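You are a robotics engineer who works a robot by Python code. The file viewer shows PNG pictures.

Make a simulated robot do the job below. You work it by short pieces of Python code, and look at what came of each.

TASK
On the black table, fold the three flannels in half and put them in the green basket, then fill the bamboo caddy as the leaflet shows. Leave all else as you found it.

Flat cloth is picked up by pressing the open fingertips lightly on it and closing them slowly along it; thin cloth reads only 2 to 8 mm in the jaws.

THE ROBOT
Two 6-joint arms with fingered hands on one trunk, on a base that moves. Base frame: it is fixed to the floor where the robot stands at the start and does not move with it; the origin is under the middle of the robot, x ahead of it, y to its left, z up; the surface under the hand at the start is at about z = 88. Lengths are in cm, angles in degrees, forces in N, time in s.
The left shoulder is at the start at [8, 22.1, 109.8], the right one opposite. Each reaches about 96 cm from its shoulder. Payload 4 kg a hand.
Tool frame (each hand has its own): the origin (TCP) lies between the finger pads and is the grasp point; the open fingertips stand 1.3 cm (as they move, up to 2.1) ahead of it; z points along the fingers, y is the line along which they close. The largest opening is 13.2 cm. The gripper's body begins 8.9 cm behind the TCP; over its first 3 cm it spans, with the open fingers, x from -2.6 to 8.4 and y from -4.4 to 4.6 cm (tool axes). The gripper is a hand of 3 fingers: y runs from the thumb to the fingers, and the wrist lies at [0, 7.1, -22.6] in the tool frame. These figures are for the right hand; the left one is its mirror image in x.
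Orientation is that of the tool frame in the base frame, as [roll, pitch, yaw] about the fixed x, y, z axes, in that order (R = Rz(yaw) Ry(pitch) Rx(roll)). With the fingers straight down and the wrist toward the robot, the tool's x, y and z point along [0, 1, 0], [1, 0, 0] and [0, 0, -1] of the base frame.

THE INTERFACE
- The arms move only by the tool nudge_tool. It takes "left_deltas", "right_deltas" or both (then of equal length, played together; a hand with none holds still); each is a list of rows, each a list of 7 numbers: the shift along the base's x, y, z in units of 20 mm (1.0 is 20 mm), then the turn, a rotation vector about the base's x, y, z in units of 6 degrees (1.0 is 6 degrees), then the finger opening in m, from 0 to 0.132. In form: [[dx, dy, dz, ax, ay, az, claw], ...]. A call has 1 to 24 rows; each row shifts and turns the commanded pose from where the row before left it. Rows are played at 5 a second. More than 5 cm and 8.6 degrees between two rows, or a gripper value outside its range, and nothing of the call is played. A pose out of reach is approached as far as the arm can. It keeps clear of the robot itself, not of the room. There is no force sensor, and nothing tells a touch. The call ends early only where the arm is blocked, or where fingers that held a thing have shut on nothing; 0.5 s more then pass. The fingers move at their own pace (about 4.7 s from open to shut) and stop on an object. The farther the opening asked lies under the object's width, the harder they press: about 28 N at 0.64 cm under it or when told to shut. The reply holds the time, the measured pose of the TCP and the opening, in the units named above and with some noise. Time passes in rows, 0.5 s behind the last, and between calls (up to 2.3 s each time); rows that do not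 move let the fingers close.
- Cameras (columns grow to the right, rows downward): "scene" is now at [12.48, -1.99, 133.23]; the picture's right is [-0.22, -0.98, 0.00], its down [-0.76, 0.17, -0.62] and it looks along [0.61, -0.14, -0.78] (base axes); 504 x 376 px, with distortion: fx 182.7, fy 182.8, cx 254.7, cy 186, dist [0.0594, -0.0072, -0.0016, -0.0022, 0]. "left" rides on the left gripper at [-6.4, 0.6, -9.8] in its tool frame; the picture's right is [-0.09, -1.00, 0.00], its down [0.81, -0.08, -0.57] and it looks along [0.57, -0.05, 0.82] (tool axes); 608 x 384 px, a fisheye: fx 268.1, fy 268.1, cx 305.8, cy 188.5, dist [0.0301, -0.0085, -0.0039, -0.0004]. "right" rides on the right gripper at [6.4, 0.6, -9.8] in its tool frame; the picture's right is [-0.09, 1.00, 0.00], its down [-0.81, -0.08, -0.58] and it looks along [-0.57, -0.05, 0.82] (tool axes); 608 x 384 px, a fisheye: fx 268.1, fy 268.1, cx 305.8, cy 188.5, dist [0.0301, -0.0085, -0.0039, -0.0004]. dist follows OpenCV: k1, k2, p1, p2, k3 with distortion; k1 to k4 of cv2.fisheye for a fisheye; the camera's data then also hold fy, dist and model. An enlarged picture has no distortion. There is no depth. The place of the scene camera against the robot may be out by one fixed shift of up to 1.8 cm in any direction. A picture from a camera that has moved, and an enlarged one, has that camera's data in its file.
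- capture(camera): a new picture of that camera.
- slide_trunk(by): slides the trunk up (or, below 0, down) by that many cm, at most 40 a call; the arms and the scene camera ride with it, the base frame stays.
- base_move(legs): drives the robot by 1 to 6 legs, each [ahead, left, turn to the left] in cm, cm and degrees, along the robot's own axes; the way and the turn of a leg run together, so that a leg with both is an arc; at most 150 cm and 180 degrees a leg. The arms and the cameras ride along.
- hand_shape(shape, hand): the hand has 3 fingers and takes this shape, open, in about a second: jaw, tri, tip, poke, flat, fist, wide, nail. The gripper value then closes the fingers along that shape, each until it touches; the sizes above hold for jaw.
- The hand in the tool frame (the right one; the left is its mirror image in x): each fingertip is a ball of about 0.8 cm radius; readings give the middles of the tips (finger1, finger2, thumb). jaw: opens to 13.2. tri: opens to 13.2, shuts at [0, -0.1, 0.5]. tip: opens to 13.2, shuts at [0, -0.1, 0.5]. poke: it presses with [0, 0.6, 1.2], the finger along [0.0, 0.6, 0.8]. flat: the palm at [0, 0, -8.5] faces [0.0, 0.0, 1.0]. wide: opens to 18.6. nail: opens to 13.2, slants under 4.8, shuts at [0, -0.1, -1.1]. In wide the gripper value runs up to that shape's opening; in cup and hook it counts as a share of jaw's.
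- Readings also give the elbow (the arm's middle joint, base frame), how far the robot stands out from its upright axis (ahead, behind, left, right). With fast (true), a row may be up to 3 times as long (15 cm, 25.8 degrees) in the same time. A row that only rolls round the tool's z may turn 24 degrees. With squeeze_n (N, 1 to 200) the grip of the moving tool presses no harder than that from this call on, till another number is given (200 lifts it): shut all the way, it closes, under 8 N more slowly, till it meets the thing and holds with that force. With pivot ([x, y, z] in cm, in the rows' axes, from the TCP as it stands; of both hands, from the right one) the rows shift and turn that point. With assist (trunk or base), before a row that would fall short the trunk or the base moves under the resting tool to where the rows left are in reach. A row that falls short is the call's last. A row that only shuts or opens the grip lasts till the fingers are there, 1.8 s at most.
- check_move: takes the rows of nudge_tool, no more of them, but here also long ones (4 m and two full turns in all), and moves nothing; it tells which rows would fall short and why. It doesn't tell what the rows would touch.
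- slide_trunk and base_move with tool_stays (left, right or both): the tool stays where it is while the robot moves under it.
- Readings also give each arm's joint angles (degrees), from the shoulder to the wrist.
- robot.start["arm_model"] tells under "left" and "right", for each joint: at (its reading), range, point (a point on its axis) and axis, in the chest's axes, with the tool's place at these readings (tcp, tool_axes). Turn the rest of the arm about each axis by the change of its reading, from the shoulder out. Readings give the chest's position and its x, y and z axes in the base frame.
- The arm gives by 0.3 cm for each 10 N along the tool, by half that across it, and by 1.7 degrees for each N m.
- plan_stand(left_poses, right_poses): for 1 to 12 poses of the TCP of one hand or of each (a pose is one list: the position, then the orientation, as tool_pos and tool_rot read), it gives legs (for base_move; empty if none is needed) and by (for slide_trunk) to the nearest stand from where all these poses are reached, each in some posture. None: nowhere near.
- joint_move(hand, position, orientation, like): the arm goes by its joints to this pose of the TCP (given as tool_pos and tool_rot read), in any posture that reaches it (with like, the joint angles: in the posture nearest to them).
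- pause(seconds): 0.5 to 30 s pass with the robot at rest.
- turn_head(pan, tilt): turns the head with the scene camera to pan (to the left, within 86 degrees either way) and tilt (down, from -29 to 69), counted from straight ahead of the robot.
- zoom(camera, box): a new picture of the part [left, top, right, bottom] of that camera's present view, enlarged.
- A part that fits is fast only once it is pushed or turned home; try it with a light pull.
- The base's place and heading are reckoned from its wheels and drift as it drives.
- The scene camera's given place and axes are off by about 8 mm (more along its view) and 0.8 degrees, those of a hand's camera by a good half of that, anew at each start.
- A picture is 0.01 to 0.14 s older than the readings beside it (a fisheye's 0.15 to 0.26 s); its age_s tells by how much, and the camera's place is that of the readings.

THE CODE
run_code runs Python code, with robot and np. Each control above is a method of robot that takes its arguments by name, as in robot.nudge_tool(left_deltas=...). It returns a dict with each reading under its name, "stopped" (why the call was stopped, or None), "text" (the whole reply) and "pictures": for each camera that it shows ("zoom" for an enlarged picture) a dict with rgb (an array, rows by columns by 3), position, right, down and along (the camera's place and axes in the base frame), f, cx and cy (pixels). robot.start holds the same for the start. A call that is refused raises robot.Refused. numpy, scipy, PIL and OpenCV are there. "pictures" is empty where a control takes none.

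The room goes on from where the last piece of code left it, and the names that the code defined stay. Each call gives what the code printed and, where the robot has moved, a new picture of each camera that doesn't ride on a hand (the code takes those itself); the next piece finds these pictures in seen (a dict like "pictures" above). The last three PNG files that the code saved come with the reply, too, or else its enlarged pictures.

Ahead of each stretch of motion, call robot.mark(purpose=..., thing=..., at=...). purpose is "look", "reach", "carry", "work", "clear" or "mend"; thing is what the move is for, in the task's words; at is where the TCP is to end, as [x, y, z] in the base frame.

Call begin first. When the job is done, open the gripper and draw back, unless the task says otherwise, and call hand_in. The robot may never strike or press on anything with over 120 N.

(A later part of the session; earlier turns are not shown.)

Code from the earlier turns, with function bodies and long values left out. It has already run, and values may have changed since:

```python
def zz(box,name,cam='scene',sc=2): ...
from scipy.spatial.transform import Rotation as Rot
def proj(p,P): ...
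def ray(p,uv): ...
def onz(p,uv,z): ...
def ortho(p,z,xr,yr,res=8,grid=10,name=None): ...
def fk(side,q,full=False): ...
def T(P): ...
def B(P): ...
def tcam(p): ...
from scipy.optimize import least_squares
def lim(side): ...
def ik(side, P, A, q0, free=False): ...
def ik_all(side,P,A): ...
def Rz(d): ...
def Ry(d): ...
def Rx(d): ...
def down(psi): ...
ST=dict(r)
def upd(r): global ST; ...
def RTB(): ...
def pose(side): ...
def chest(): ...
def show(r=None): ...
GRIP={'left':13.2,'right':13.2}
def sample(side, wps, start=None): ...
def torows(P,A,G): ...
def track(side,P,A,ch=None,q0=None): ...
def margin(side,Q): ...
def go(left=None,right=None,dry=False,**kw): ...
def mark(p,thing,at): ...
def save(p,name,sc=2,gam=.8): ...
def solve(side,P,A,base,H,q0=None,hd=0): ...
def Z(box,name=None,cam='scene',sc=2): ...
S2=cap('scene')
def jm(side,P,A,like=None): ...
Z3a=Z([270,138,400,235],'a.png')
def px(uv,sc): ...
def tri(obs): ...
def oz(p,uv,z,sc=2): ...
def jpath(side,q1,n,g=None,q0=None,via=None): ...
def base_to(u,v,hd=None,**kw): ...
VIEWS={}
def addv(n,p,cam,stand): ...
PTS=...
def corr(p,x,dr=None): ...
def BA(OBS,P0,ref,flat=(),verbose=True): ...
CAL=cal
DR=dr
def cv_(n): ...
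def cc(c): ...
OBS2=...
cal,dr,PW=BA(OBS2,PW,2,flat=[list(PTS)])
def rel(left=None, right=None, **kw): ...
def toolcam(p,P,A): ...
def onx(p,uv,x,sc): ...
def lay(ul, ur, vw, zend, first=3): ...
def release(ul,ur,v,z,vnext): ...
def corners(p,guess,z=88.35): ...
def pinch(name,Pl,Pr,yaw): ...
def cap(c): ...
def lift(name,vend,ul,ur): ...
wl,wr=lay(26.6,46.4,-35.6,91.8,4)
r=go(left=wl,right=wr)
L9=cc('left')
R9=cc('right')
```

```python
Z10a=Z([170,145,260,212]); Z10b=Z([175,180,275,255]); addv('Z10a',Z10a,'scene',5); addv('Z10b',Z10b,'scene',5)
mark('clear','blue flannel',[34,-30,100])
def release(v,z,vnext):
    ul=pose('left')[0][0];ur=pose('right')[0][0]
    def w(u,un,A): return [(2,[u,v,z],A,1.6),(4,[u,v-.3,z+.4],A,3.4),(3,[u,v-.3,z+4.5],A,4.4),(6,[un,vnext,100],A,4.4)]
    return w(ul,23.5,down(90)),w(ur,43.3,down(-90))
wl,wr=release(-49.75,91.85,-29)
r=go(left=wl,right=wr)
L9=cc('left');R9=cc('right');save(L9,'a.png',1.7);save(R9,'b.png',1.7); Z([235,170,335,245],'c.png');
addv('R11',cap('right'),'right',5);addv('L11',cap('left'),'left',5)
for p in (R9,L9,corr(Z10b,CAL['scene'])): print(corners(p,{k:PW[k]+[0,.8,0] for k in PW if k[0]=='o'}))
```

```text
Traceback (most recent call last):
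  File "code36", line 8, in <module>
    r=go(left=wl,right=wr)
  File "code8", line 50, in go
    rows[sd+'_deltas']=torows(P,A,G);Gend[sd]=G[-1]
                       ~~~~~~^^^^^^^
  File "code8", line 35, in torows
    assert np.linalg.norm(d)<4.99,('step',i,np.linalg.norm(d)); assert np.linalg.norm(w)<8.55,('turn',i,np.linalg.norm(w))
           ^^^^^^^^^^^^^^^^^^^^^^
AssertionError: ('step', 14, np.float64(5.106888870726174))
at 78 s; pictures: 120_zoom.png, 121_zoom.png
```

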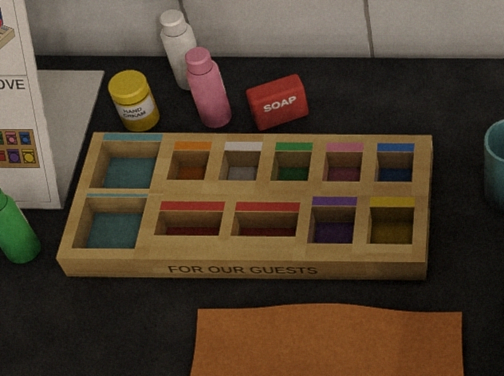

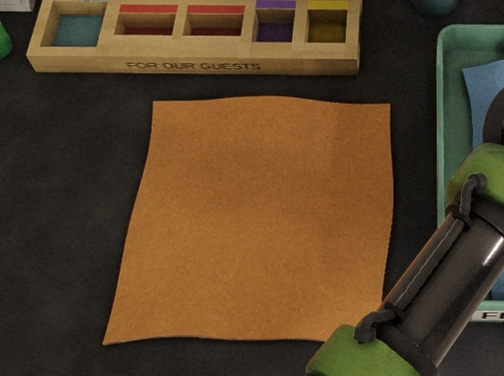

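```python
def release(v,z,vnext,n=7):
    ul=pose('left')[0][0];ur=pose('right')[0][0]
    def w(u,un,A): return [(2,[u,v,z],A,1.6),(4,[u,v-.3,z+.4],A,3.4),(3,[u,v-.3,z+4.5],A,4.4),(n,[un,vnext,100],A,4.4)]
    return w(ul,23.5,down(90)),w(ur,43.3,down(-90))
wl,wr=release(-49.75,91.85,-29)
r=go(left=wl,right=wr)
L9=cc('left');R9=cc('right');save(L9,'a.png',1.7);save(R9,'b.png',1.7); Z([235,170,335,245],'c.png');
addv('R11',cap('right'),'right',5);addv('L11',cap('left'),'left',5)
for p in (R9,L9,corr(Z10b,CAL['scene'])): print(corners(p,{k:PW[k]+[0,.8,0] for k in PW if k[0]=='o'}))
```

```text
left [ 26.62 -49.9   93.31] y [ 0.  1. -0.] z [-0. -0. -1.] open 3.98 q [-56, 28, 0, 65, 33, -69, 122]
right [ 46.43 -50.11  94.95] y [ 0. -1.  0.] z [ 0.  0. -1.] open 4.0 q [26, 18, 0, 82, 41, -102, 91]
base [-18.06 -32.33] 18.6 H 149.77 t 81.4
{'oFL': (np.float64(44.73), np.float64(-6.3), 0.9), 'oFR': (np.float64(44.24), np.float64(-29.76), 0.61), 'oNL': (np.float64(19.68), np.float64(-5.16), 0.95), 'oNR': (np.float64(18.41), np.float64(-28.0), 0.61)}
{'oFL': (np.float64(43.88), np.float64(-7.1), 0.0), 'oFR': (np.float64(45.94), np.float64(-29.31), 0.62), 'oNL': (np.float64(18.48), np.float64(-3.66), 0.55), 'oNR': (np.float64(19.06), np.float64(-30.9), 0.81)}
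{'oFL': (np.float64(44.98), np.float64(-6.1), 0.99), 'oFR': (np.float64(44.24), np.float64(-31.06), 1.0), 'oNL': (np.float64(19.68), np.float64(-5.16), 0.98), 'oNR': (np.float64(22.01), np.float64(-30.1), 0.91)}
at 81 s; pictures: scene, a.png, b.png, c.png
```

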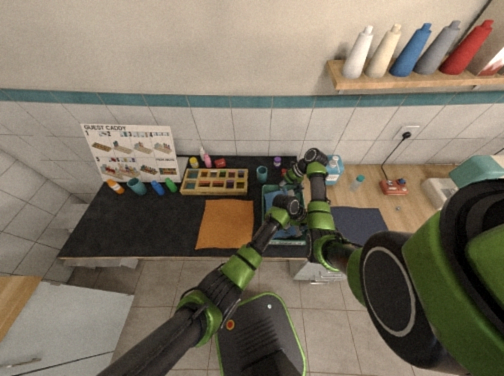

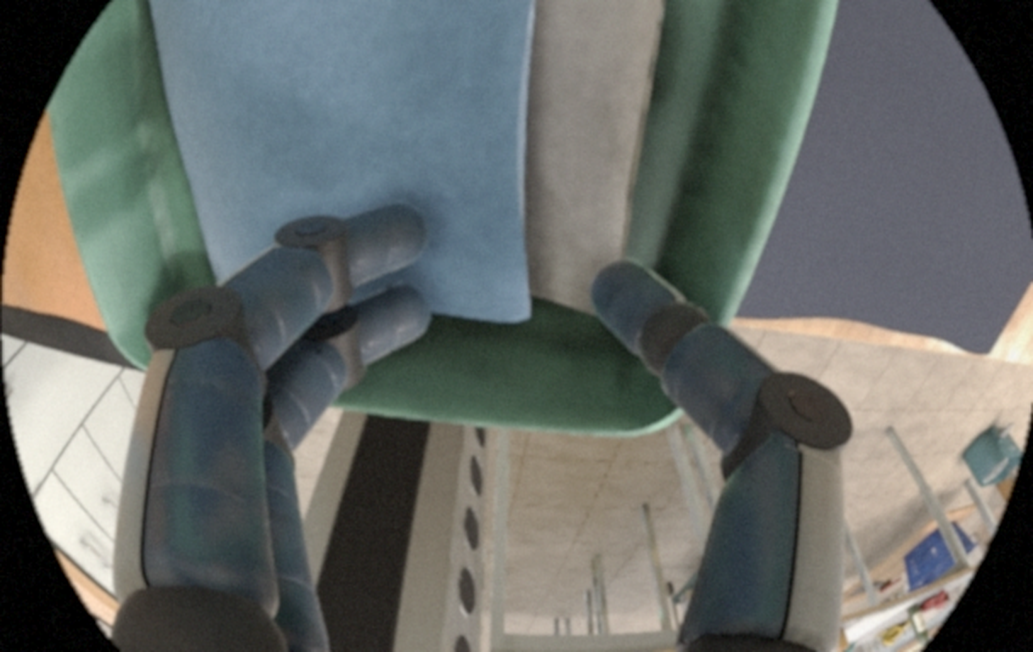

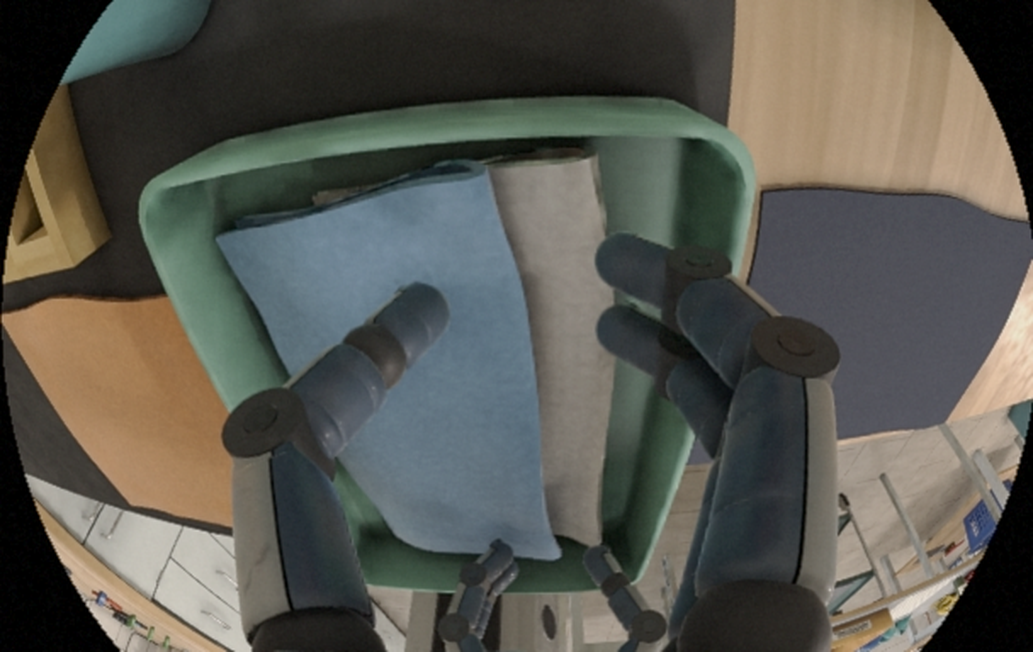

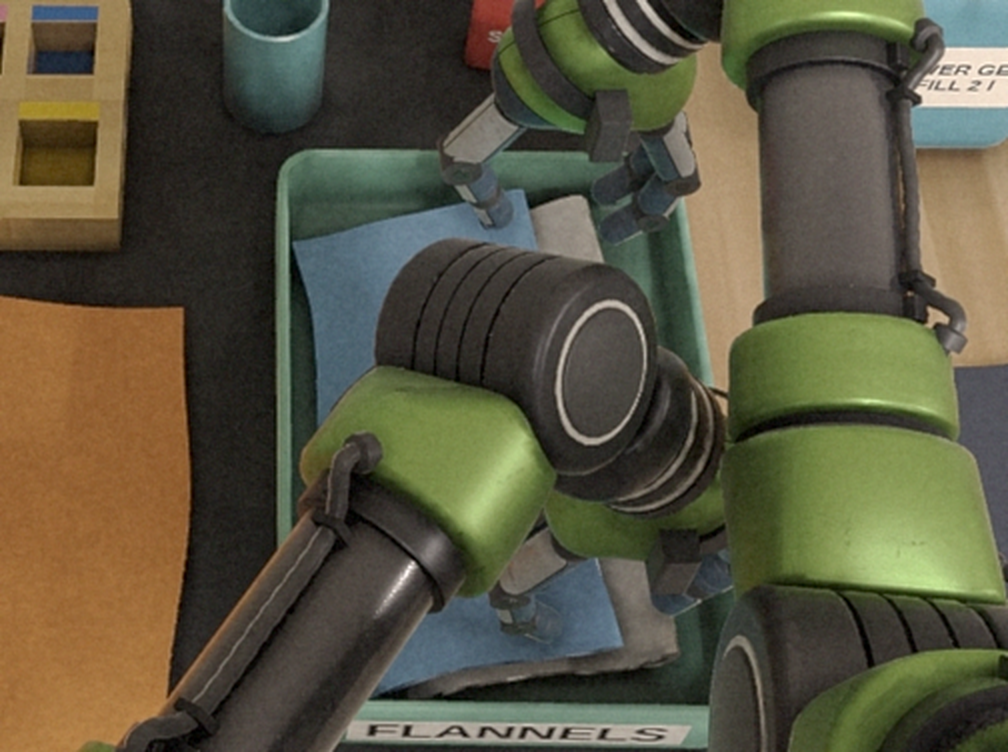

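```python
print(r['stopped']); print(r['text'])
```

```text
None
time: 81.4
left_tool_pos: [7.95, -56.0, 93.31]
left_tool_rot: [-180.0, 0.0, 159.9]
left_opening: 3.98
left_shape: jaw
left_fingertips: [[-1.17, 2.91, 0.56], [1.19, 2.75, 0.56], [-0.01, -3.01, 0.34]]
left_joint angles: [-56.4, 27.6, 0.0, 64.9, 33.0, -68.9, 122.1]
left_elbow: [-8.2, -20.1, 118.3]
left hand out of reach, approached as far as the arm can: row 8 (row 8: the arm would meet the other arm; short by 1.4 cm and 0.0 degrees)
right_tool_pos: [26.49, -62.97, 94.95]
right_tool_rot: [180.0, -0.2, -19.9]
right_opening: 4.0
right_shape: jaw
right_fingertips: [[1.16, 2.77, 0.48], [-1.26, 2.9, 0.53], [0.01, -3.01, 0.39]]
right_joint angles: [25.8, 18.1, 0.0, 82.3, 40.8, -102.4, 90.9]
right_elbow: [-6.8, -53.7, 115.3]
left joints allow a turn about the tool's z of: [40.0, -10.0]
right joints allow a turn about the tool's z of: [30.0, -10.0]
trunk travel left (down, up): [-75.0, 9.0]
robot x, y, heading: [-28.03, -24.2, -1.4]
stands out: [64.0, 29.0, 32.0, 50.0]
chest position: [-27.42, -24.71, 149.77]
chest axes: [[0.9997, -0.0252, -0.0023], [0.0252, 0.9997, 0.0017], [0.0023, -0.0018, 1.0]]
head pan, tilt: [-19.9, 54.9]
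at 81 s; pictures: none, as the robot has not moved
```

```python
_show=show
def show(r=None):
    if r is not None:
        for l in r['text'].split('\n'):
            if 'reach' in l or 'short' in l or 'block' in l or 'slip' in l or 'bump' in l: print('!!',l); r['short']=True
    _show(r)
def go(left=None,right=None,dry=False,**kw):
    rows={}
    for sd,w in (('left',left),('right',right)):
        if w is None: continue
        P,A,G=sample(sd,w) if isinstance(w,list) else w
        rows[sd+'_deltas']=torows(P,A,G)
        if dry:
            Q=track(sd,P,A); print(sd,'margins',margin(sd,Q).round(0),'end',Q[-1].round(0),'maxstep',np.abs(np.diff(Q,axis=0)).max().round(0))
    n=len(list(rows.values())[0])
    if dry:
        if n>24:
            k=int(np.ceil(n/24)); rr={}
            for key,R_ in rows.items():
                o=[]
                for i in range(0,n,k):
                    c=np.array(R_[i:i+k]); w=Rot.identity()
                    for x in c: w=Rot.from_rotvec(x[3:6]*6,degrees=True)*w
                    o.append([*c[:,:3].sum(0).tolist(),*(w.as_rotvec(degrees=True)/6).tolist(),float(c[-1,6])])
                rr[key]=o
            rows=rr
        t=robot.check_move(**rows)['text']; print('\n'.join(l for l in t.split('\n') if 'fingertips' not in l)); return 'every row is in reach' in t
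    k=int(np.ceil(n/24)); m=int(np.ceil(n/k))
    for i in range(0,n,m):
        r=upd(robot.nudge_tool(**{a:b[i:i+m] for a,b in rows.items()},**kw))
        for key in rows: GRIP[key[:-7]]=rows[key][i:i+m][-1][6]*100
        if r['stopped'] or 'out of reach' in r['text']: break
    show(r); r['ok']=not(r['stopped'] or r.get('short')); return r
GRIP['left']=GRIP['right']=4.0
wl=[(3,[25.6,-45,97],down(90),4.4),(6,[23.5,-27,100],down(90),4.4)]
wr=[(3,[46.2,-47,98],down(-90),4.4),(6,[43.3,-27,100],down(-90),4.4)]
mark('reach','orange flannel',[33,-18,89.3])
if go(left=wl,right=wr,dry=True): r=go(left=wl,right=wr)
L9=cc('left');R9=cc('right');save(L9,'a.png',1.7);save(R9,'b.png',1.7); Z([235,170,335,245],'c.png');
addv('R11',cap('right'),'right',5);addv('L11',cap('left'),'left',5)
for p in (R9,L9): print(corners(p,{k:PW[k]+[-.5,.2,0] for k in PW if k[0]=='o'}))
```

```text
left margins [ 51.  74.  43. 125.  17.  48.] end [-33.   8.   0. 104.  39. -98. 115.] maxstep 6.0
right margins [ 81.  83.  56. 123.  11.  55.] end [ -2.  19.   0.  89.  37. -92. 117.] maxstep 5.0
every row is in reach
left [ 23.44 -27.02 100.02] y [ 0.  1. -0.] z [-0. -0. -1.] open 4.21 q [-34, 8, 0, 105, 39, -98, 116]
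right [ 43.26 -26.93 100.04] y [-0.01 -1.    0.  ] z [ 0. -0. -1.] open 4.28 q [-2, 18, 0, 90, 37, -92, 117]
base [-18.06 -32.33] 18.6 H 149.77 t 84.0
{'oFL': (np.float64(45.23), np.float64(-6.15), 0.99), 'oFR': (np.float64(44.59), np.float64(-30.96), 0.99), 'oNL': (np.float64(21.53), np.float64(-3.66), 0.28), 'oNR': (np.float64(19.56), np.float64(-30.0), 0.99)}
{'oFL': (np.float64(43.38), np.float64(-4.1), 0.47), 'oFR': (np.float64(43.14), np.float64(-29.76), 0.61), 'oNL': (np.float64(19.88), np.float64(-5.16), 0.99), 'oNR': (np.float64(19.41), np.float64(-30.05), 0.99)}
at 84 s; pictures: scene, a.png, b.png, c.png
```

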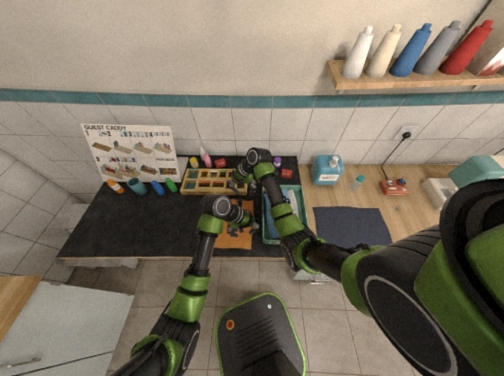

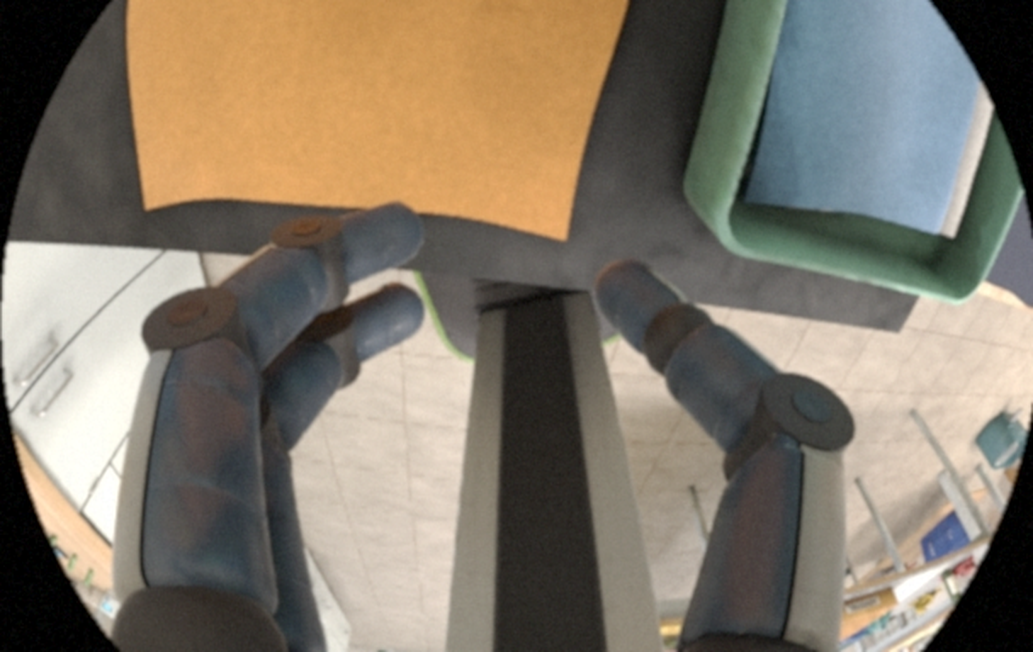

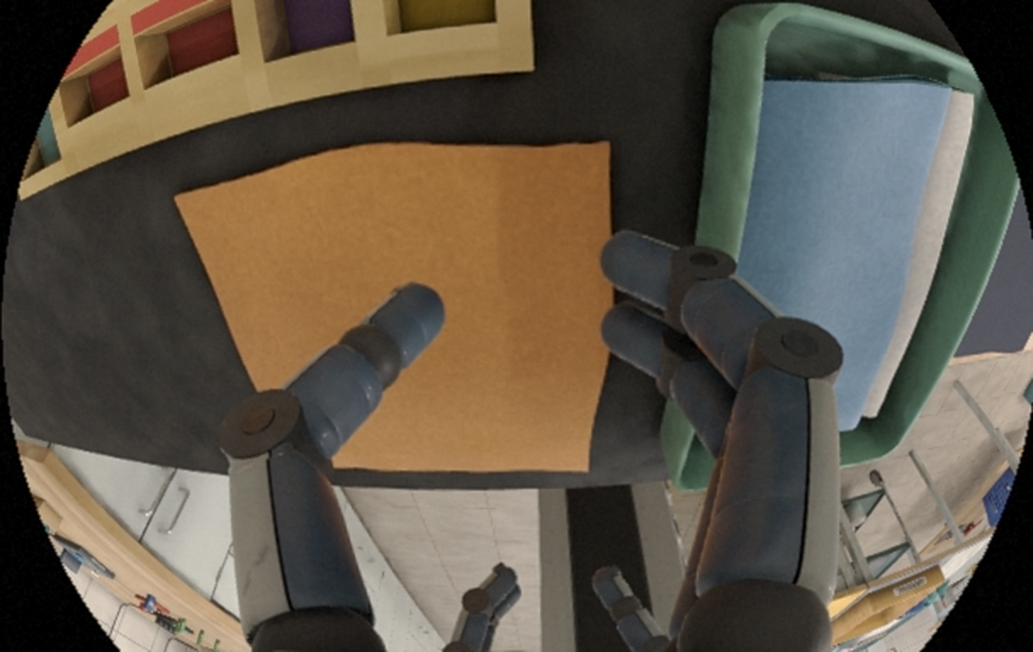

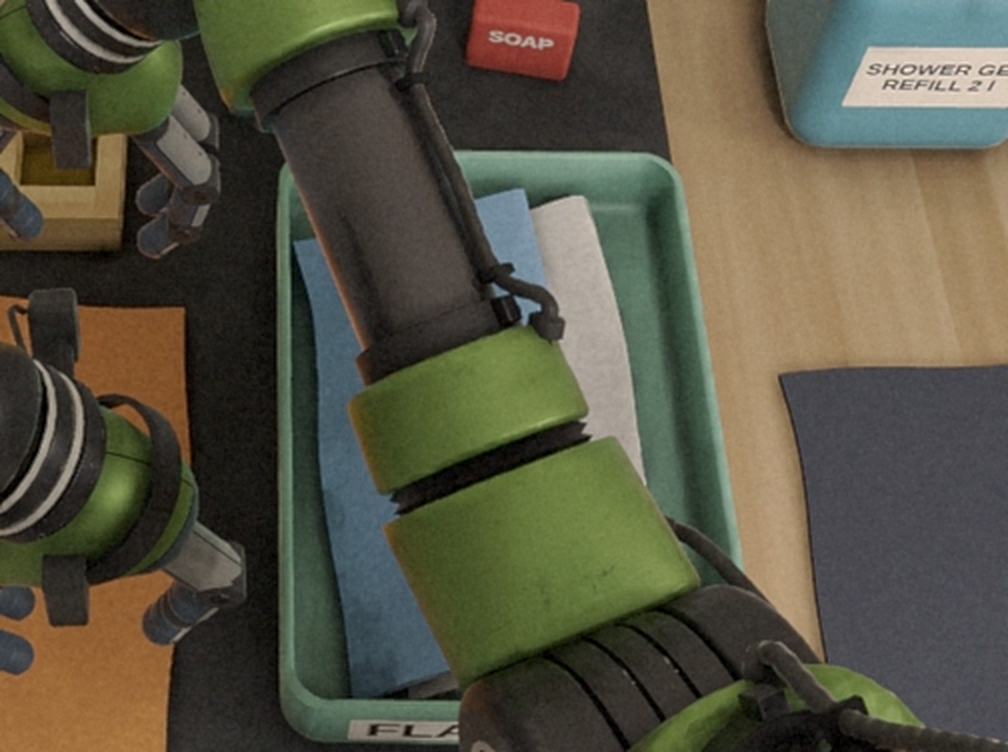

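```python
r=pinch('orange flannel',(22.9,-17.8),(42.9,-18.55),-2.1)
R9=cc('right');save(R9,'c.png',1.7)
if min(r['left_opening'],r['right_opening'])>.8 and max(r['left_opening'],r['right_opening'])<2:
    r=lift('orange flannel',-25,23.4,43.45)
L9=cc('left');R9=cc('right');save(L9,'a.png',1.7);save(R9,'b.png',1.7)
```

```text
left [ 22.85 -17.71  89.66] y [ 0.03  1.   -0.  ] z [ 0. -0. -1.] open 4.35 q [-21, 3, 0, 93, 40, -94, 94]
right [ 42.9  -18.47  89.65] y [-0.03 -1.   -0.  ] z [ 0.  0. -1.] open 4.35 q [-10, 23, 0, 66, 36, -70, 114]
base [-18.06 -32.33] 18.6 H 149.82 t 86.4
left [ 22.91 -17.53  89.38] y [0.03 1.   0.  ] z [ 0.  0. -1.] open 1.31 q [-21, 3, 0, 93, 40, -94, 94]
right [ 42.94 -18.6   89.44] y [-0.03 -1.    0.01] z [ 0.   -0.01 -1.  ] open 1.54 q [-10, 23, 0, 66, 36, -70, 114]
base [-18.06 -32.33] 18.6 H 149.78 t 89.0
[[-1.18, 1.07, 0.25], [1.29, 0.99, 0.27], [-0.05, -0.5, -0.14]] [[1.22, 1.38, 0.34], [-1.19, 1.04, 0.29], [-0.04, -0.73, -0.07]]
left [ 23.39 -25.25 104.21] y [ 0.01  1.   -0.  ] z [-0. -0. -1.] open 1.13 q [-31, 9, 0, 110, 41, -105, 118]
right [ 43.4  -24.92 104.17] y [-0.   -1.   -0.01] z [ 0.    0.01 -1.  ] open 1.45 q [-3, 21, 0, 93, 37, -95, 122]
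base [-18.06 -32.33] 18.6 H 149.77 t 92.1
at 92 s; pictures: scene, c.png, a.png, b.png
```

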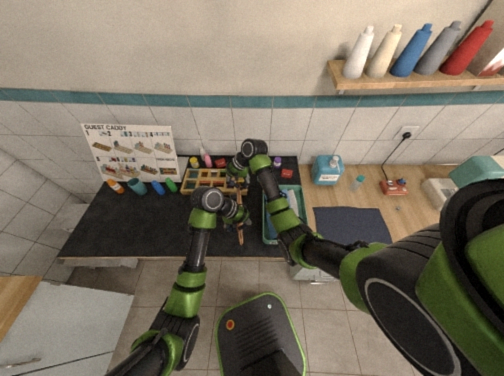

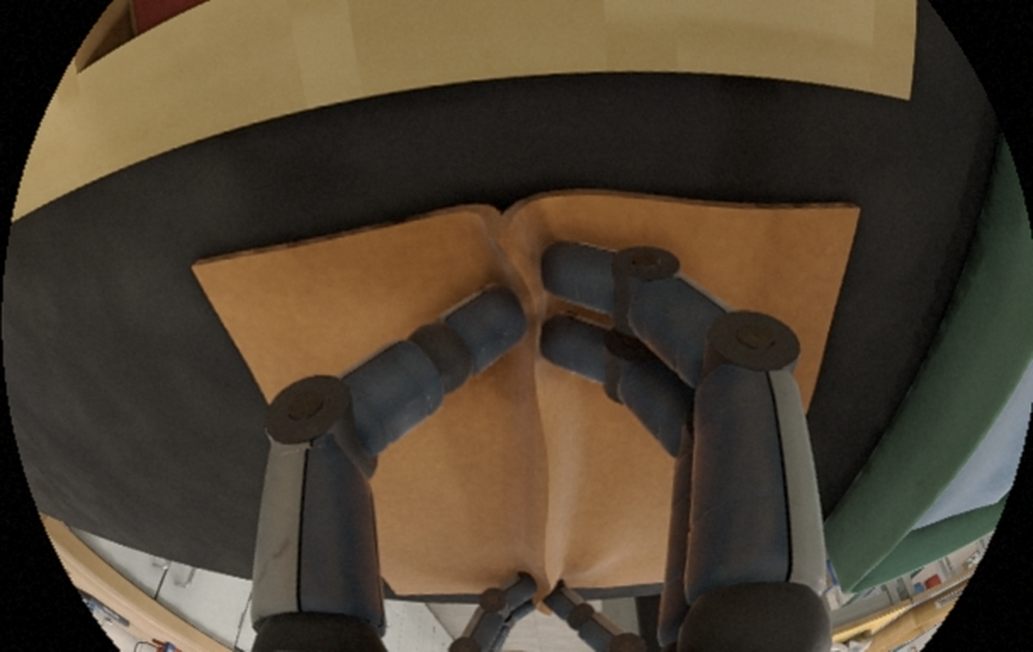

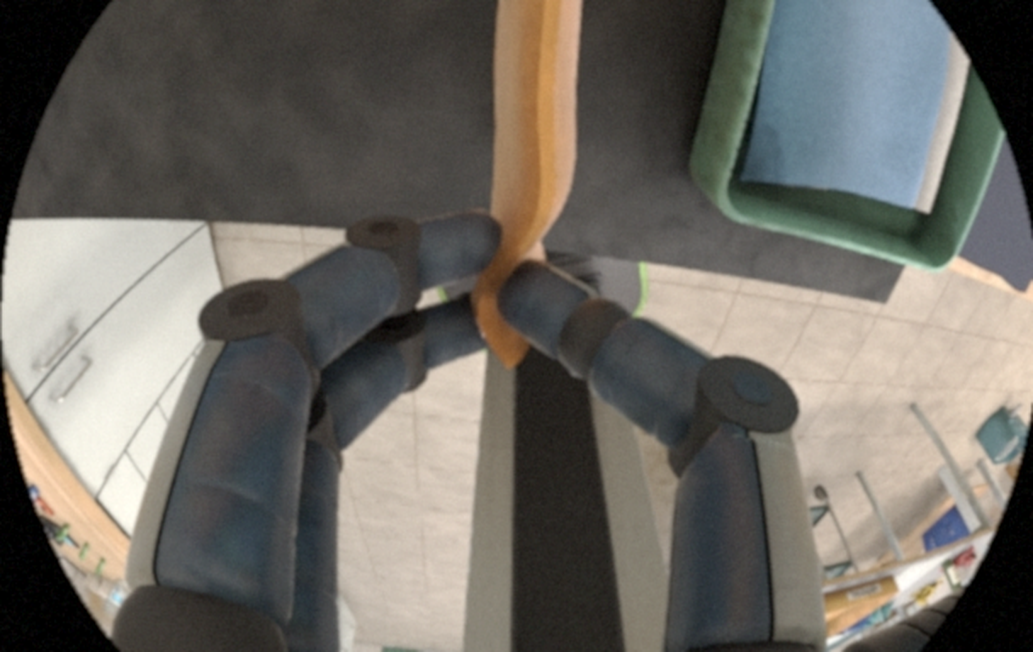

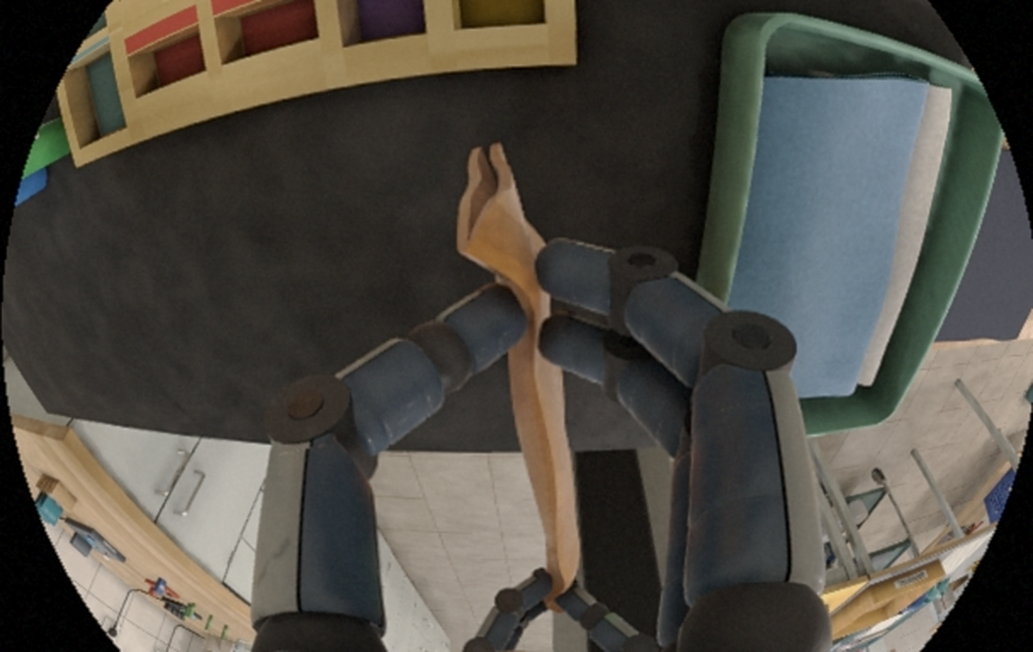

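```python
wl,wr=lay(26.4,46.45,-35.6,92.3,4)
wr=[(n,P,Rx(a)@A,g) for (n,P,A,g),a in zip(wr,(0,2,5,8,9))]
mark('carry','orange flannel',[36,-49.8,92.3])
if go(left=wl,right=wr,dry=True): r=go(left=wl,right=wr)
L9=cc('left');R9=cc('right');save(L9,'a.png',1.7);save(R9,'b.png',1.7)
```

```text
left margins [ 51.  75.  37. 123.  10.  48.] end [-56.  28.   0.  63.  33. -67. 121.] maxstep 4.0
right margins [ 78.  84.  54. 115.  14.  50.] end [  29.   19.    0.   73.   49. -100.   85.] maxstep 4.0
every row is in reach
left [ 26.42 -49.83  92.32] y [ 0.  1. -0.] z [ 0. -0. -1.] open 1.13 q [-56, 27, 0, 64, 33, -67, 121]
right [ 46.47 -49.87  92.3 ] y [ 0.   -0.99 -0.15] z [-0.    0.15 -0.99] open 1.43 q [29, 19, 0, 74, 48, -100, 85]
base [-18.06 -32.33] 18.6 H 149.77 t 96.4
at 96 s; pictures: scene, a.png, b.png
```

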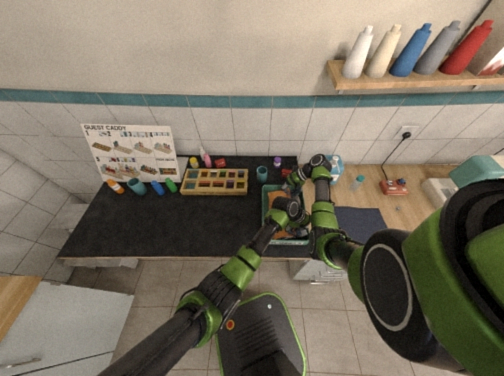

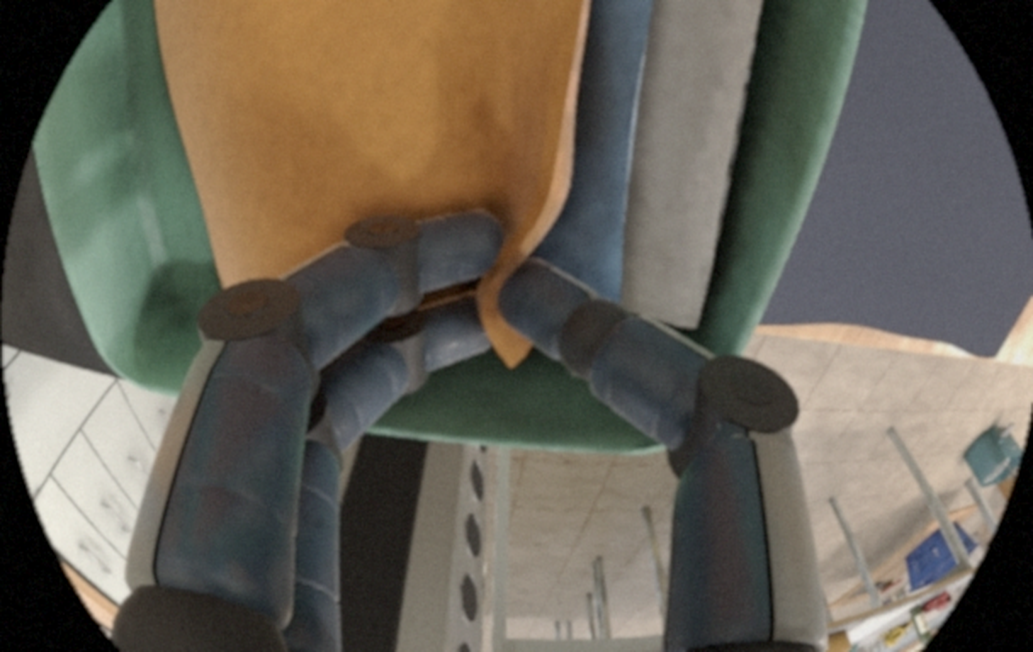

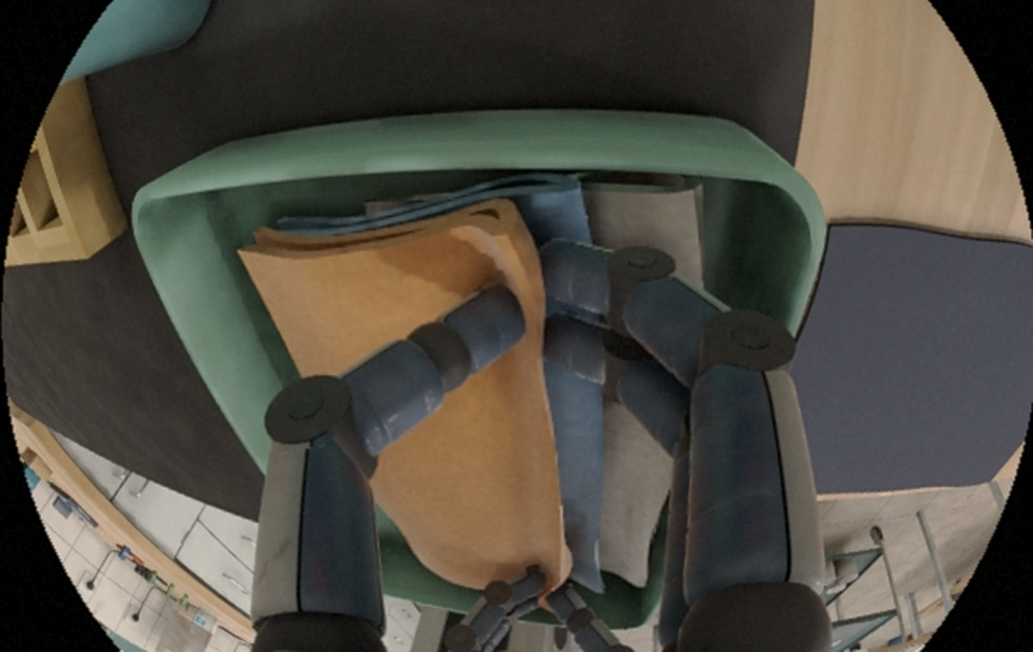

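```python
Z12a=Z([178,152,254,209],'a.png'); Z12b=Z([100,150,184,213],'b.png'); Z12c=Z([240,148,304,196],'c.png')
for n,p in (('Z12a',Z12a),('Z12b',Z12b),('Z12c',Z12c)): addv(n,p,'scene',5)
addv('Z8',tcam(robot.zoom(camera='scene',box=[178,152,254,209])['pictures']['zoom']),'scene',5); VIEWS.pop('Z8');
```

```text
at 96 s; pictures: a.png, b.png, c.png
```

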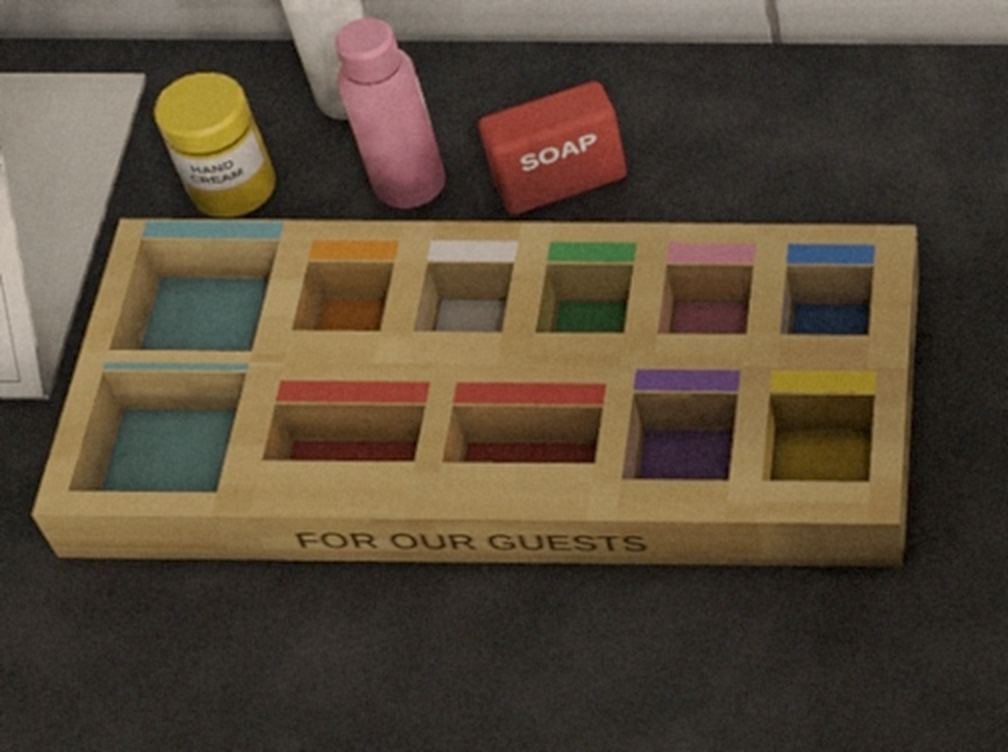

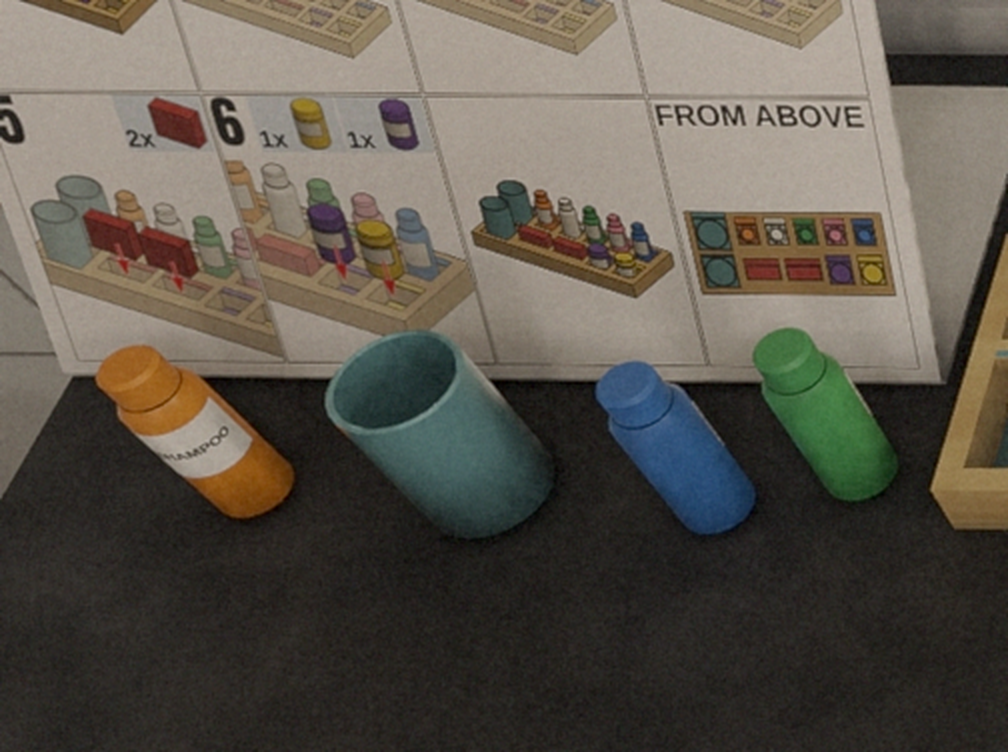

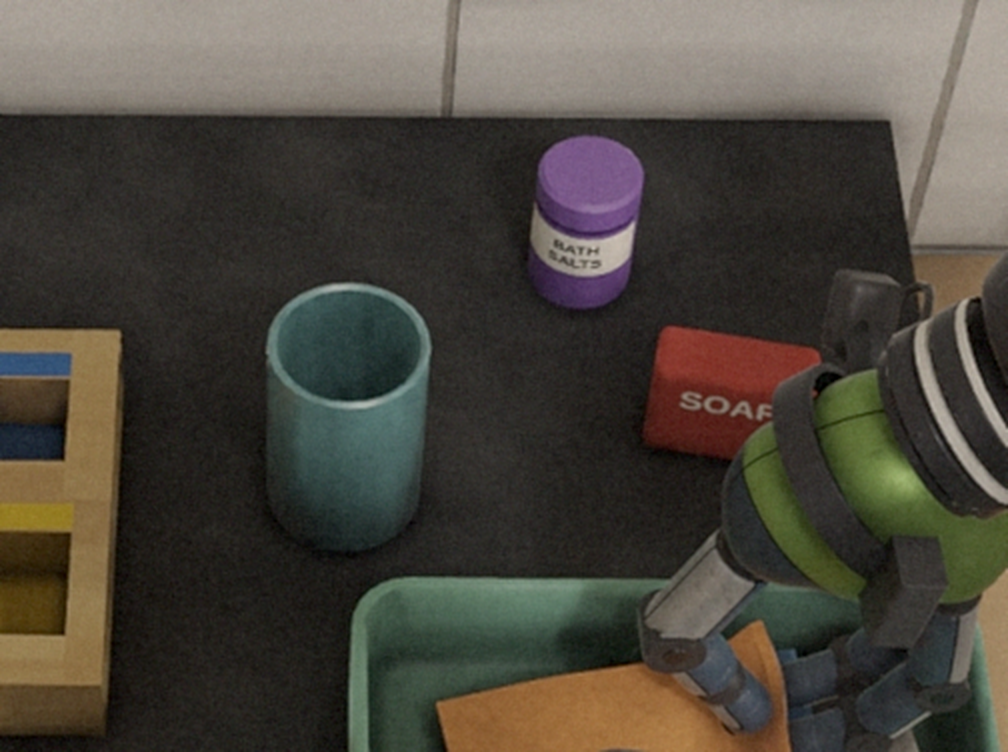

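```python
def addobs(lst,vn,d,sc,sig=.6):
    for k,uv in d.items(): lst.append((vn,k,px(uv,sc),sig))
OB=list(OBS2)
addobs(OB,'Z12a',dict(TNL=(33,513),TNR=(903,525),TFL=(121,219),TFR=(917,226),BNL=(57,556),BNR=(902,566)),2,.8)
addobs(OB,'Z2b',dict(TNL=(107,450),TNR=(689,458),TFL=(133,262),TFR=(669,267),BNL=(113,482),BNR=(682,488)),2,.7)
addobs(OB,'Z1b',dict(TNL=(137,650),TFL=(199,404),BNL=(154,733)),2,.8)
addobs(OB,'R11',dict(TNR=(534,70)),1.7,.7)
for vn,ks in (('R11',['oFL','oFR','oNR']),('L11',['oNL','oNR']),('Z10b',['oFL','oFR','oNL'])):
    p,cam,_=VIEWS[vn]; q=corr(p,CAL[cam]); cs=corners(q,{k:PW[k]+[-.5,.2,0] for k in ks})
    for k in ks: OB.append((vn,k,proj(q,[cs[k][0],cs[k][1],88.35])[0],.6))
P1=dict(PW); P1.update(TNL=np.array([49.5,8,91.5]),TNR=np.array([49.5,-28,91.5]),TFL=np.array([64.5,8,91.5]),TFR=np.array([64.5,-28,91.5]),BNL=np.array([49.5,8,88]),BNR=np.array([49.5,-28,88]))
def BA(OBS,P0,ref,flat=(),zfix={},verbose=True,extra=None):
    pn=sorted({o[1] for o in OBS}); sts=sorted({VIEWS[o[0]][2] for o in OBS}-{ref}); cams=['scene','left','right']
    vns=sorted({o[0] for o in OBS}); byv={v:[o for o in OBS if o[0]==v] for v in vns}
    def un(x):
        cal={c:x[6*i:6*i+6] for i,c in enumerate(cams)}; k=18
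        dr={s:x[k+3*i:k+3*i+3] for i,s in enumerate(sts)}; dr[ref]=np.zeros(3); k+=3*len(sts)
        return cal,dr,{n:x[k+3*i:k+3*i+3] for i,n in enumerate(pn)}
    def f(x,parts=False):
        cal,dr,P=un(x); e=[];pv={}
        for v in vns:
            p,cam,st=VIEWS[v]; q=corr(p,cal[cam],dr[st]); os_=byv[v]
            d=(proj(q,[P[o[1]] for o in os_])-np.array([o[2] for o in os_])); pv[v]=d
            e.append((d/np.array([o[3] for o in os_])[:,None]).ravel())
        if parts: return pv
        e.append(cal['scene']/[.8,.8,1,.6,.6,.6]); e.append(cal['left']/[.3,.3,.5,.5,.5,.5]); e.append(cal['right']/[.3,.3,.5,.5,.5,.5])
        for s in sts: e.append(dr[s]/[1.5,1.5,1])
        for grp in flat:
            z=np.array([P[n][2] for n in grp if n in P]); e.append((z-z.mean())/.03)
        for n,z in zfix.items():
            if n in P: e.append([(P[n][2]-z)/.05])
        for n in pn: e.append((P[n]-P0[n])/10)
        if extra: e.append(extra(cal,dr,P))
        return np.concatenate(e)
    x0=np.r_[np.concatenate([CAL[c] for c in cams]),np.concatenate([DR.get(s,np.zeros(3)) for s in sts]),np.concatenate([P0[n] for n in pn])]
    s=least_squares(f,x0,loss='soft_l1',f_scale=1.5); cal,dr,P=un(s.x)
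    cov=np.linalg.inv(s.jac.T@s.jac); sd=un(np.sqrt(np.diag(cov)))
    if verbose:
        for c_ in cams: print(c_,cal[c_],'+-',sd[0][c_])
        print(dr)
        for n in pn:
            if n not in PTS: print(n,P[n],sd[2][n])
        print({v:round(float(np.sqrt((d**2).mean())),2) for v,d in f(s.x,True).items()})
    return cal,dr,P
ZF={k:88.35 for k in PTS}; ZF.update(BNL=88.,BNR=88.)
CAL,DR,PW=BA(OB,P1,5,flat=[['TNL','TNR','TFL','TFR']],zfix=ZF)
```

```text
scene [ 0.4  -0.01  0.38  0.23 -0.84 -0.33] +- [0.08 0.09 0.06 0.06 0.06 0.08]
left [ 0.13  1.05  1.38  1.38  0.33 -0.77] +- [0.11 0.15 0.09 0.39 0.16 0.14]
right [-0.09  0.18 -0.36 -0.05 -0.28 -1.08] +- [0.09 0.08 0.06 0.11 0.09 0.1 ]
{0: array([ 0.43,  0.76, -1.26]), 1: array([-0.15,  0.19, -1.05]), 2: array([-0.44,  1.13, -1.01]), 5: array([0., 0., 0.])}
BNL [49.31  7.59 87.99] [0.13 0.1  0.05]
BNR [ 48.29 -27.58  88.01] [0.1  0.1  0.05]
TFL [65.07  7.15 91.12] [0.16 0.12 0.09]
TFR [ 63.99 -28.12  91.11] [0.13 0.11 0.1 ]
TNL [49.43  7.57 91.11] [0.14 0.1  0.09]
TNR [ 48.33 -27.63  91.1 ] [0.08 0.09 0.09]
{'L11': 0.18, 'L4': 0.58, 'L5': 0.45, 'L6': 1.33, 'R0': 0.45, 'R11': 0.41, 'R3': 0.29, 'R4': 0.44, 'R5': 0.48, 'R6': 0.64, 'S0': 0.22, 'S1': 0.51, 'SL': 0.43, 'Z10b': 0.14, 'Z12a': 0.48, 'Z1a': 0.52, 'Z1b': 0.5, 'Z2a': 0.16, 'Z2b': 0.3, 'Z2c': 0.34, 'Z3b': 0.4, 'Z5a': 2.47}
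at 96 s; pictures: none, as the robot has not moved
```

```python
d=(PW['TNL']-PW['TNR']+PW['TFL']-PW['TFR'])[:2]; d2=(PW['TFL']-PW['TNL']+PW['TFR']-PW['TNR'])[:2]
ang=np.degrees(np.arctan2(d[1],d[0]))-90; print(ang,np.degrees(np.arctan2(d2[1],d2[0])))
ctr=np.mean([PW[k] for k in ('TNL','TNR','TFL','TFR')],0); print(ctr)
# W frame: caddy centre at (57,-10), square
WC=np.array([57.,-10,0])
LOC=dict(a=ang,c=np.array([ctr[0],ctr[1],0]))
def toW(P,loc=None): loc=loc or LOC; return (np.array(P,float)-loc['c'])@Rz(loc['a'])+WC
def frW(P,loc=None): loc=loc or LOC; return (np.array(P,float)-WC)@Rz(loc['a']).T+loc['c']
def wcam(p,loc=None):
    loc=loc or LOC; q=dict(p); q['position']=toW(p['position'],loc)
    for k in ('right','down','along'): q[k]=p[k]@Rz(loc['a'])
    return q
LOC5=dict(LOC)
def wv(n): return wcam(cv_(n),LOC5)
ZT=91.1
sl={'T1':[(141,238),(279,238),(108,350),(251,351)],'T2':[(101,371),(246,372),(68,490),(217,491)],
'orange':[(308,260),(394,262),(293,329),(381,330)],'white':[(427,261),(515,262),(416,331),(505,332)],'green':[(547,262),(634,262),(537,332),(626,332)],'pink':[(666,264),(754,264),(659,333),(748,334)],'blue':[(786,264),(874,264),(781,334),(870,335)],
'S1':[(276,402),(427,403),(262,460),(416,461)],'S2':[(452,403),(603,404),(442,462),(596,463)],'purple':[(634,391),(738,392),(622,478),(729,479)],'yellow':[(769,394),(876,395),(763,480),(871,481)]}
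SLOT={}
for k,v in sl.items():
    P=oz(wv('Z12a'),v,ZT); SLOT[k]=P.mean(0); print(k,P.mean(0),'depth',round((P[0,0]+P[1,0]-P[2,0]-P[3,0])/2,2),'width',round((P[0,1]+P[2,1]-P[1,1]-P[3,1])/2,2))
print('floor',[ (z,oz(wv('Z12a'),[(122,409)],z)) for z in (88.2,88.5,88.8)])
addv('Z3a',Z3a,'scene',1)
IT={}
for k,o in dict(orange=[('Z3b',(349,36)),('Z1a',(126,252)),('Z12b',(132,368))],tumL=[('Z3b',(540,47)),('Z1a',(410,276)),('Z12b',(395,382))],blue=[('Z3b',(717,48)),('Z1a',(665,260)),('Z12b',(629,385))],green=[('Z3b',(825,25)),('Z1a',(827,236)),('Z12b',(784,350))],
  yellow=[('Z1b',(290,275)),('Z2b',(185,185)),('Z12a',(202,102))],pink=[('Z1b',(499,160)),('Z2b',(305,139)),('Z12a',(364,38))],white=[('Z1b',(412,95)),('Z2b',(254,81))],tumR=[('Z3a',(280,165)),('Z12c',(349,345))],purple=[('Z3a',(371,91)),('Z12c',(591,170))]).items():
    X,e=tri([(wv(n),uv,2) for n,uv in o]); IT[k]=X; print(k,X,e)
print('soapA top L,R',tri([(wv('Z1b'),(617,308),2),(wv('Z2b'),(371,200),2),(wv('Z12a'),(484,123),2)]),tri([(wv('Z1b'),(752,283),2),(wv('Z2b'),(450,180),2),(wv('Z12a'),(604,91),2)]))
print('table back',oz(wv('Z12c'),[(100,116),(890,122)],88),'wall line',oz(wv('Z12c'),[(950,249)],80))
print('leaflet foot',oz(wv('Z12b'),[(62,375),(944,382)],88), 'stand',oz(wv('Z12a'),[(146,74),(47,397)],88.2))
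print('leaflet top',tri([(wv('S0'),(277,118),2.5),(wv('S2'),(138,114),1)]),tri([(wv('S0'),(639,144),2.5),(wv('S2'),(222,117),1)]))
```

```text
-1.7647184199833816 -1.6640237399130298
[ 56.71 -10.26  91.11]
T1 [60.64  3.44 91.1 ] depth 6.23 width 6.1
T2 [53.38  3.41 91.1 ] depth 6.07 width 6.13
orange [60.64 -3.03 91.1 ] depth 3.79 width 3.78
white [60.64 -8.31 91.1 ] depth 3.86 width 3.83
green [ 60.67 -13.51  91.1 ] depth 3.86 width 3.8
pink [ 60.64 -18.73  91.1 ] depth 3.83 width 3.82
blue [ 60.68 -23.94  91.1 ] depth 3.88 width 3.81
S1 [53.42 -4.38 91.1 ] depth 2.95 width 6.35
S2 [ 53.44 -11.78  91.1 ] depth 3.0 width 6.33
purple [ 53.44 -18.32  91.1 ] depth 4.42 width 4.37
yellow [ 53.39 -24.08  91.1 ] depth 4.36 width 4.44
floor [(88.2, array([56.53,  6.56, 88.2 ])), (88.5, array([56.31,  6.42, 88.5 ])), (88.8, array([56.09,  6.28, 88.8 ]))]
orange [50.64 40.34 97.43] [0.03 0.12 0.12]
tumL [50.77 29.44 96.47] [0.03 0.07 0.04]
blue [49.92 18.47 97.63] [0.02 0.05 0.06]
green [51.89 12.49 97.55] [0.05 0.06 0.07]
yellow [69.37  4.33 93.73] [0.06 0.08 0.08]
pink [69.43 -3.82 97.78] [0.04 0.08 0.07]
white [74.89 -0.17 97.79] [0.04 0.04]
tumR [ 59.87 -35.86  96.35] [0.05 0.05]
purple [ 70.91 -45.05  93.38] [0.05 0.05]
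soapA top L,R (array([69.3 , -8.07, 92.61]), array([0.06, 0.11, 0.05])) (array([ 71.19, -13.3 ,  92.69]), array([0.05, 0.06, 0.05]))
table back [[ 78.88 -26.    88.  ]
 [ 78.9  -58.03  88.  ]] wall line [ 79.28 -62.04  80.  ]
leaflet foot [[57.13 52.72 88.  ]
 [57.28 10.09 88.  ]] stand [[76.38 10.03 88.2 ]
 [57.13  9.98 88.2 ]]
Traceback (most recent call last):
  File "code44", line 31, in <module>
    print('leaflet top',tri([(wv('S0'),(277,118),2.5),(wv('S2'),(138,114),1)]),tri([(wv('S0'),(639,144),2.5),(wv('S2'),(222,117),1)]))
                                                       ~~^^^^^^
  File "code44", line 14, in wv
    def wv(n): return wcam(cv_(n),LOC5)
                           ~~~^^^
  File "code20", line 2, in cv_
    def cv_(n): p,cam,st=VIEWS[n]; return corr(p,CAL[cam],DR[st])
                         ~~~~~^^^
KeyError: 'S2'
at 96 s; pictures: none, as the robot has not moved
```

```python
addv('S2',S2,'scene',1)
print('leaflet top',tri([(wv('S0'),(277,118),2.5),(wv('S2'),(138,114),1)]),tri([(wv('S0'),(639,144),2.5),(wv('S2'),(222,117),1)]))
def width(vn,uv1,uv2,X,sc=2):
    p=wv(vn); D=ray(p,px([uv1,uv2],sc)); a=np.arccos(D[0]@D[1]); return round(2*np.tan(a/2)*np.linalg.norm(np.array(X)-p['position']),2)
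print('tumbler top',width('Z12c',(266,347),(431,347),IT['tumR']),'bottom',width('Z12c',(267,490),(421,490),[59.9,-35.9,89]))
print('pink cap',width('Z1b',(468,185),(533,185),[69.4,-3.8,96.8]),'body',width('Z1b',(463,300),(549,300),[69.4,-3.8,93]))
print('pink neck z',tri([(wv('Z1b'),(500,222),2),(wv('Z2b'),(306,169),2)]), 'white',tri([(wv('Z1b'),(412,154),2),(wv('Z2b'),(255,110),2)]))
print('jar lid',width('Z1b',(241,295),(343,295),[69.4,4.3,93]),'body',width('Z1b',(250,370),(352,370),[69.4,4.3,90.5]),'purple',width('Z12c',(537,185),(644,185),IT['purple']))
print('soapB top',oz(wv('Z3a'),[(414,163),(490,171),(410,176),(488,186)],92.6), 'foot',oz(wv('Z3a'),[(399,219),(472,230)],88.1))
print('soapA foot',oz(wv('Z12a'),[(512,213),(626,177)],88.1),'top',oz(wv('Z12a'),[(479,119),(598,82),(491,141),(614,106)],92.6))
# column front from the hand camera
ortho(wv('Z12c'),88,(45,82),(-60,-25),res=16,grid=5,name='a.png');
```

```text
leaflet top (array([ 72.83,  52.79, 114.33]), array([0.06, 0.06])) (array([ 71.37,   9.57, 114.86]), array([0.32, 0.32]))
tumbler top 5.68 bottom 5.63
pink cap 2.4 body 3.3
pink neck z (array([68.31, -3.83, 96.19]), array([0.02, 0.02])) white (array([73.95, -0.14, 96.12]), array([0., 0.]))
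jar lid 3.89 body 4.0 purple 3.98
soapB top [[ 63.9  -47.34  92.6 ]
 [ 63.16 -52.93  92.6 ]
 [ 62.54 -46.79  92.6 ]
 [ 61.62 -52.45  92.6 ]] foot [[ 62.2  -47.17  88.1 ]
 [ 61.16 -52.61  88.1 ]]
soapA foot [[ 67.93  -8.76  88.1 ]
 [ 70.19 -13.75  88.1 ]] top [[ 69.57  -7.85  92.6 ]
 [ 71.89 -12.92  92.6 ]
 [ 68.26  -8.58  92.6 ]
 [ 70.43 -13.81  92.6 ]]
at 96 s; pictures: a.png
```

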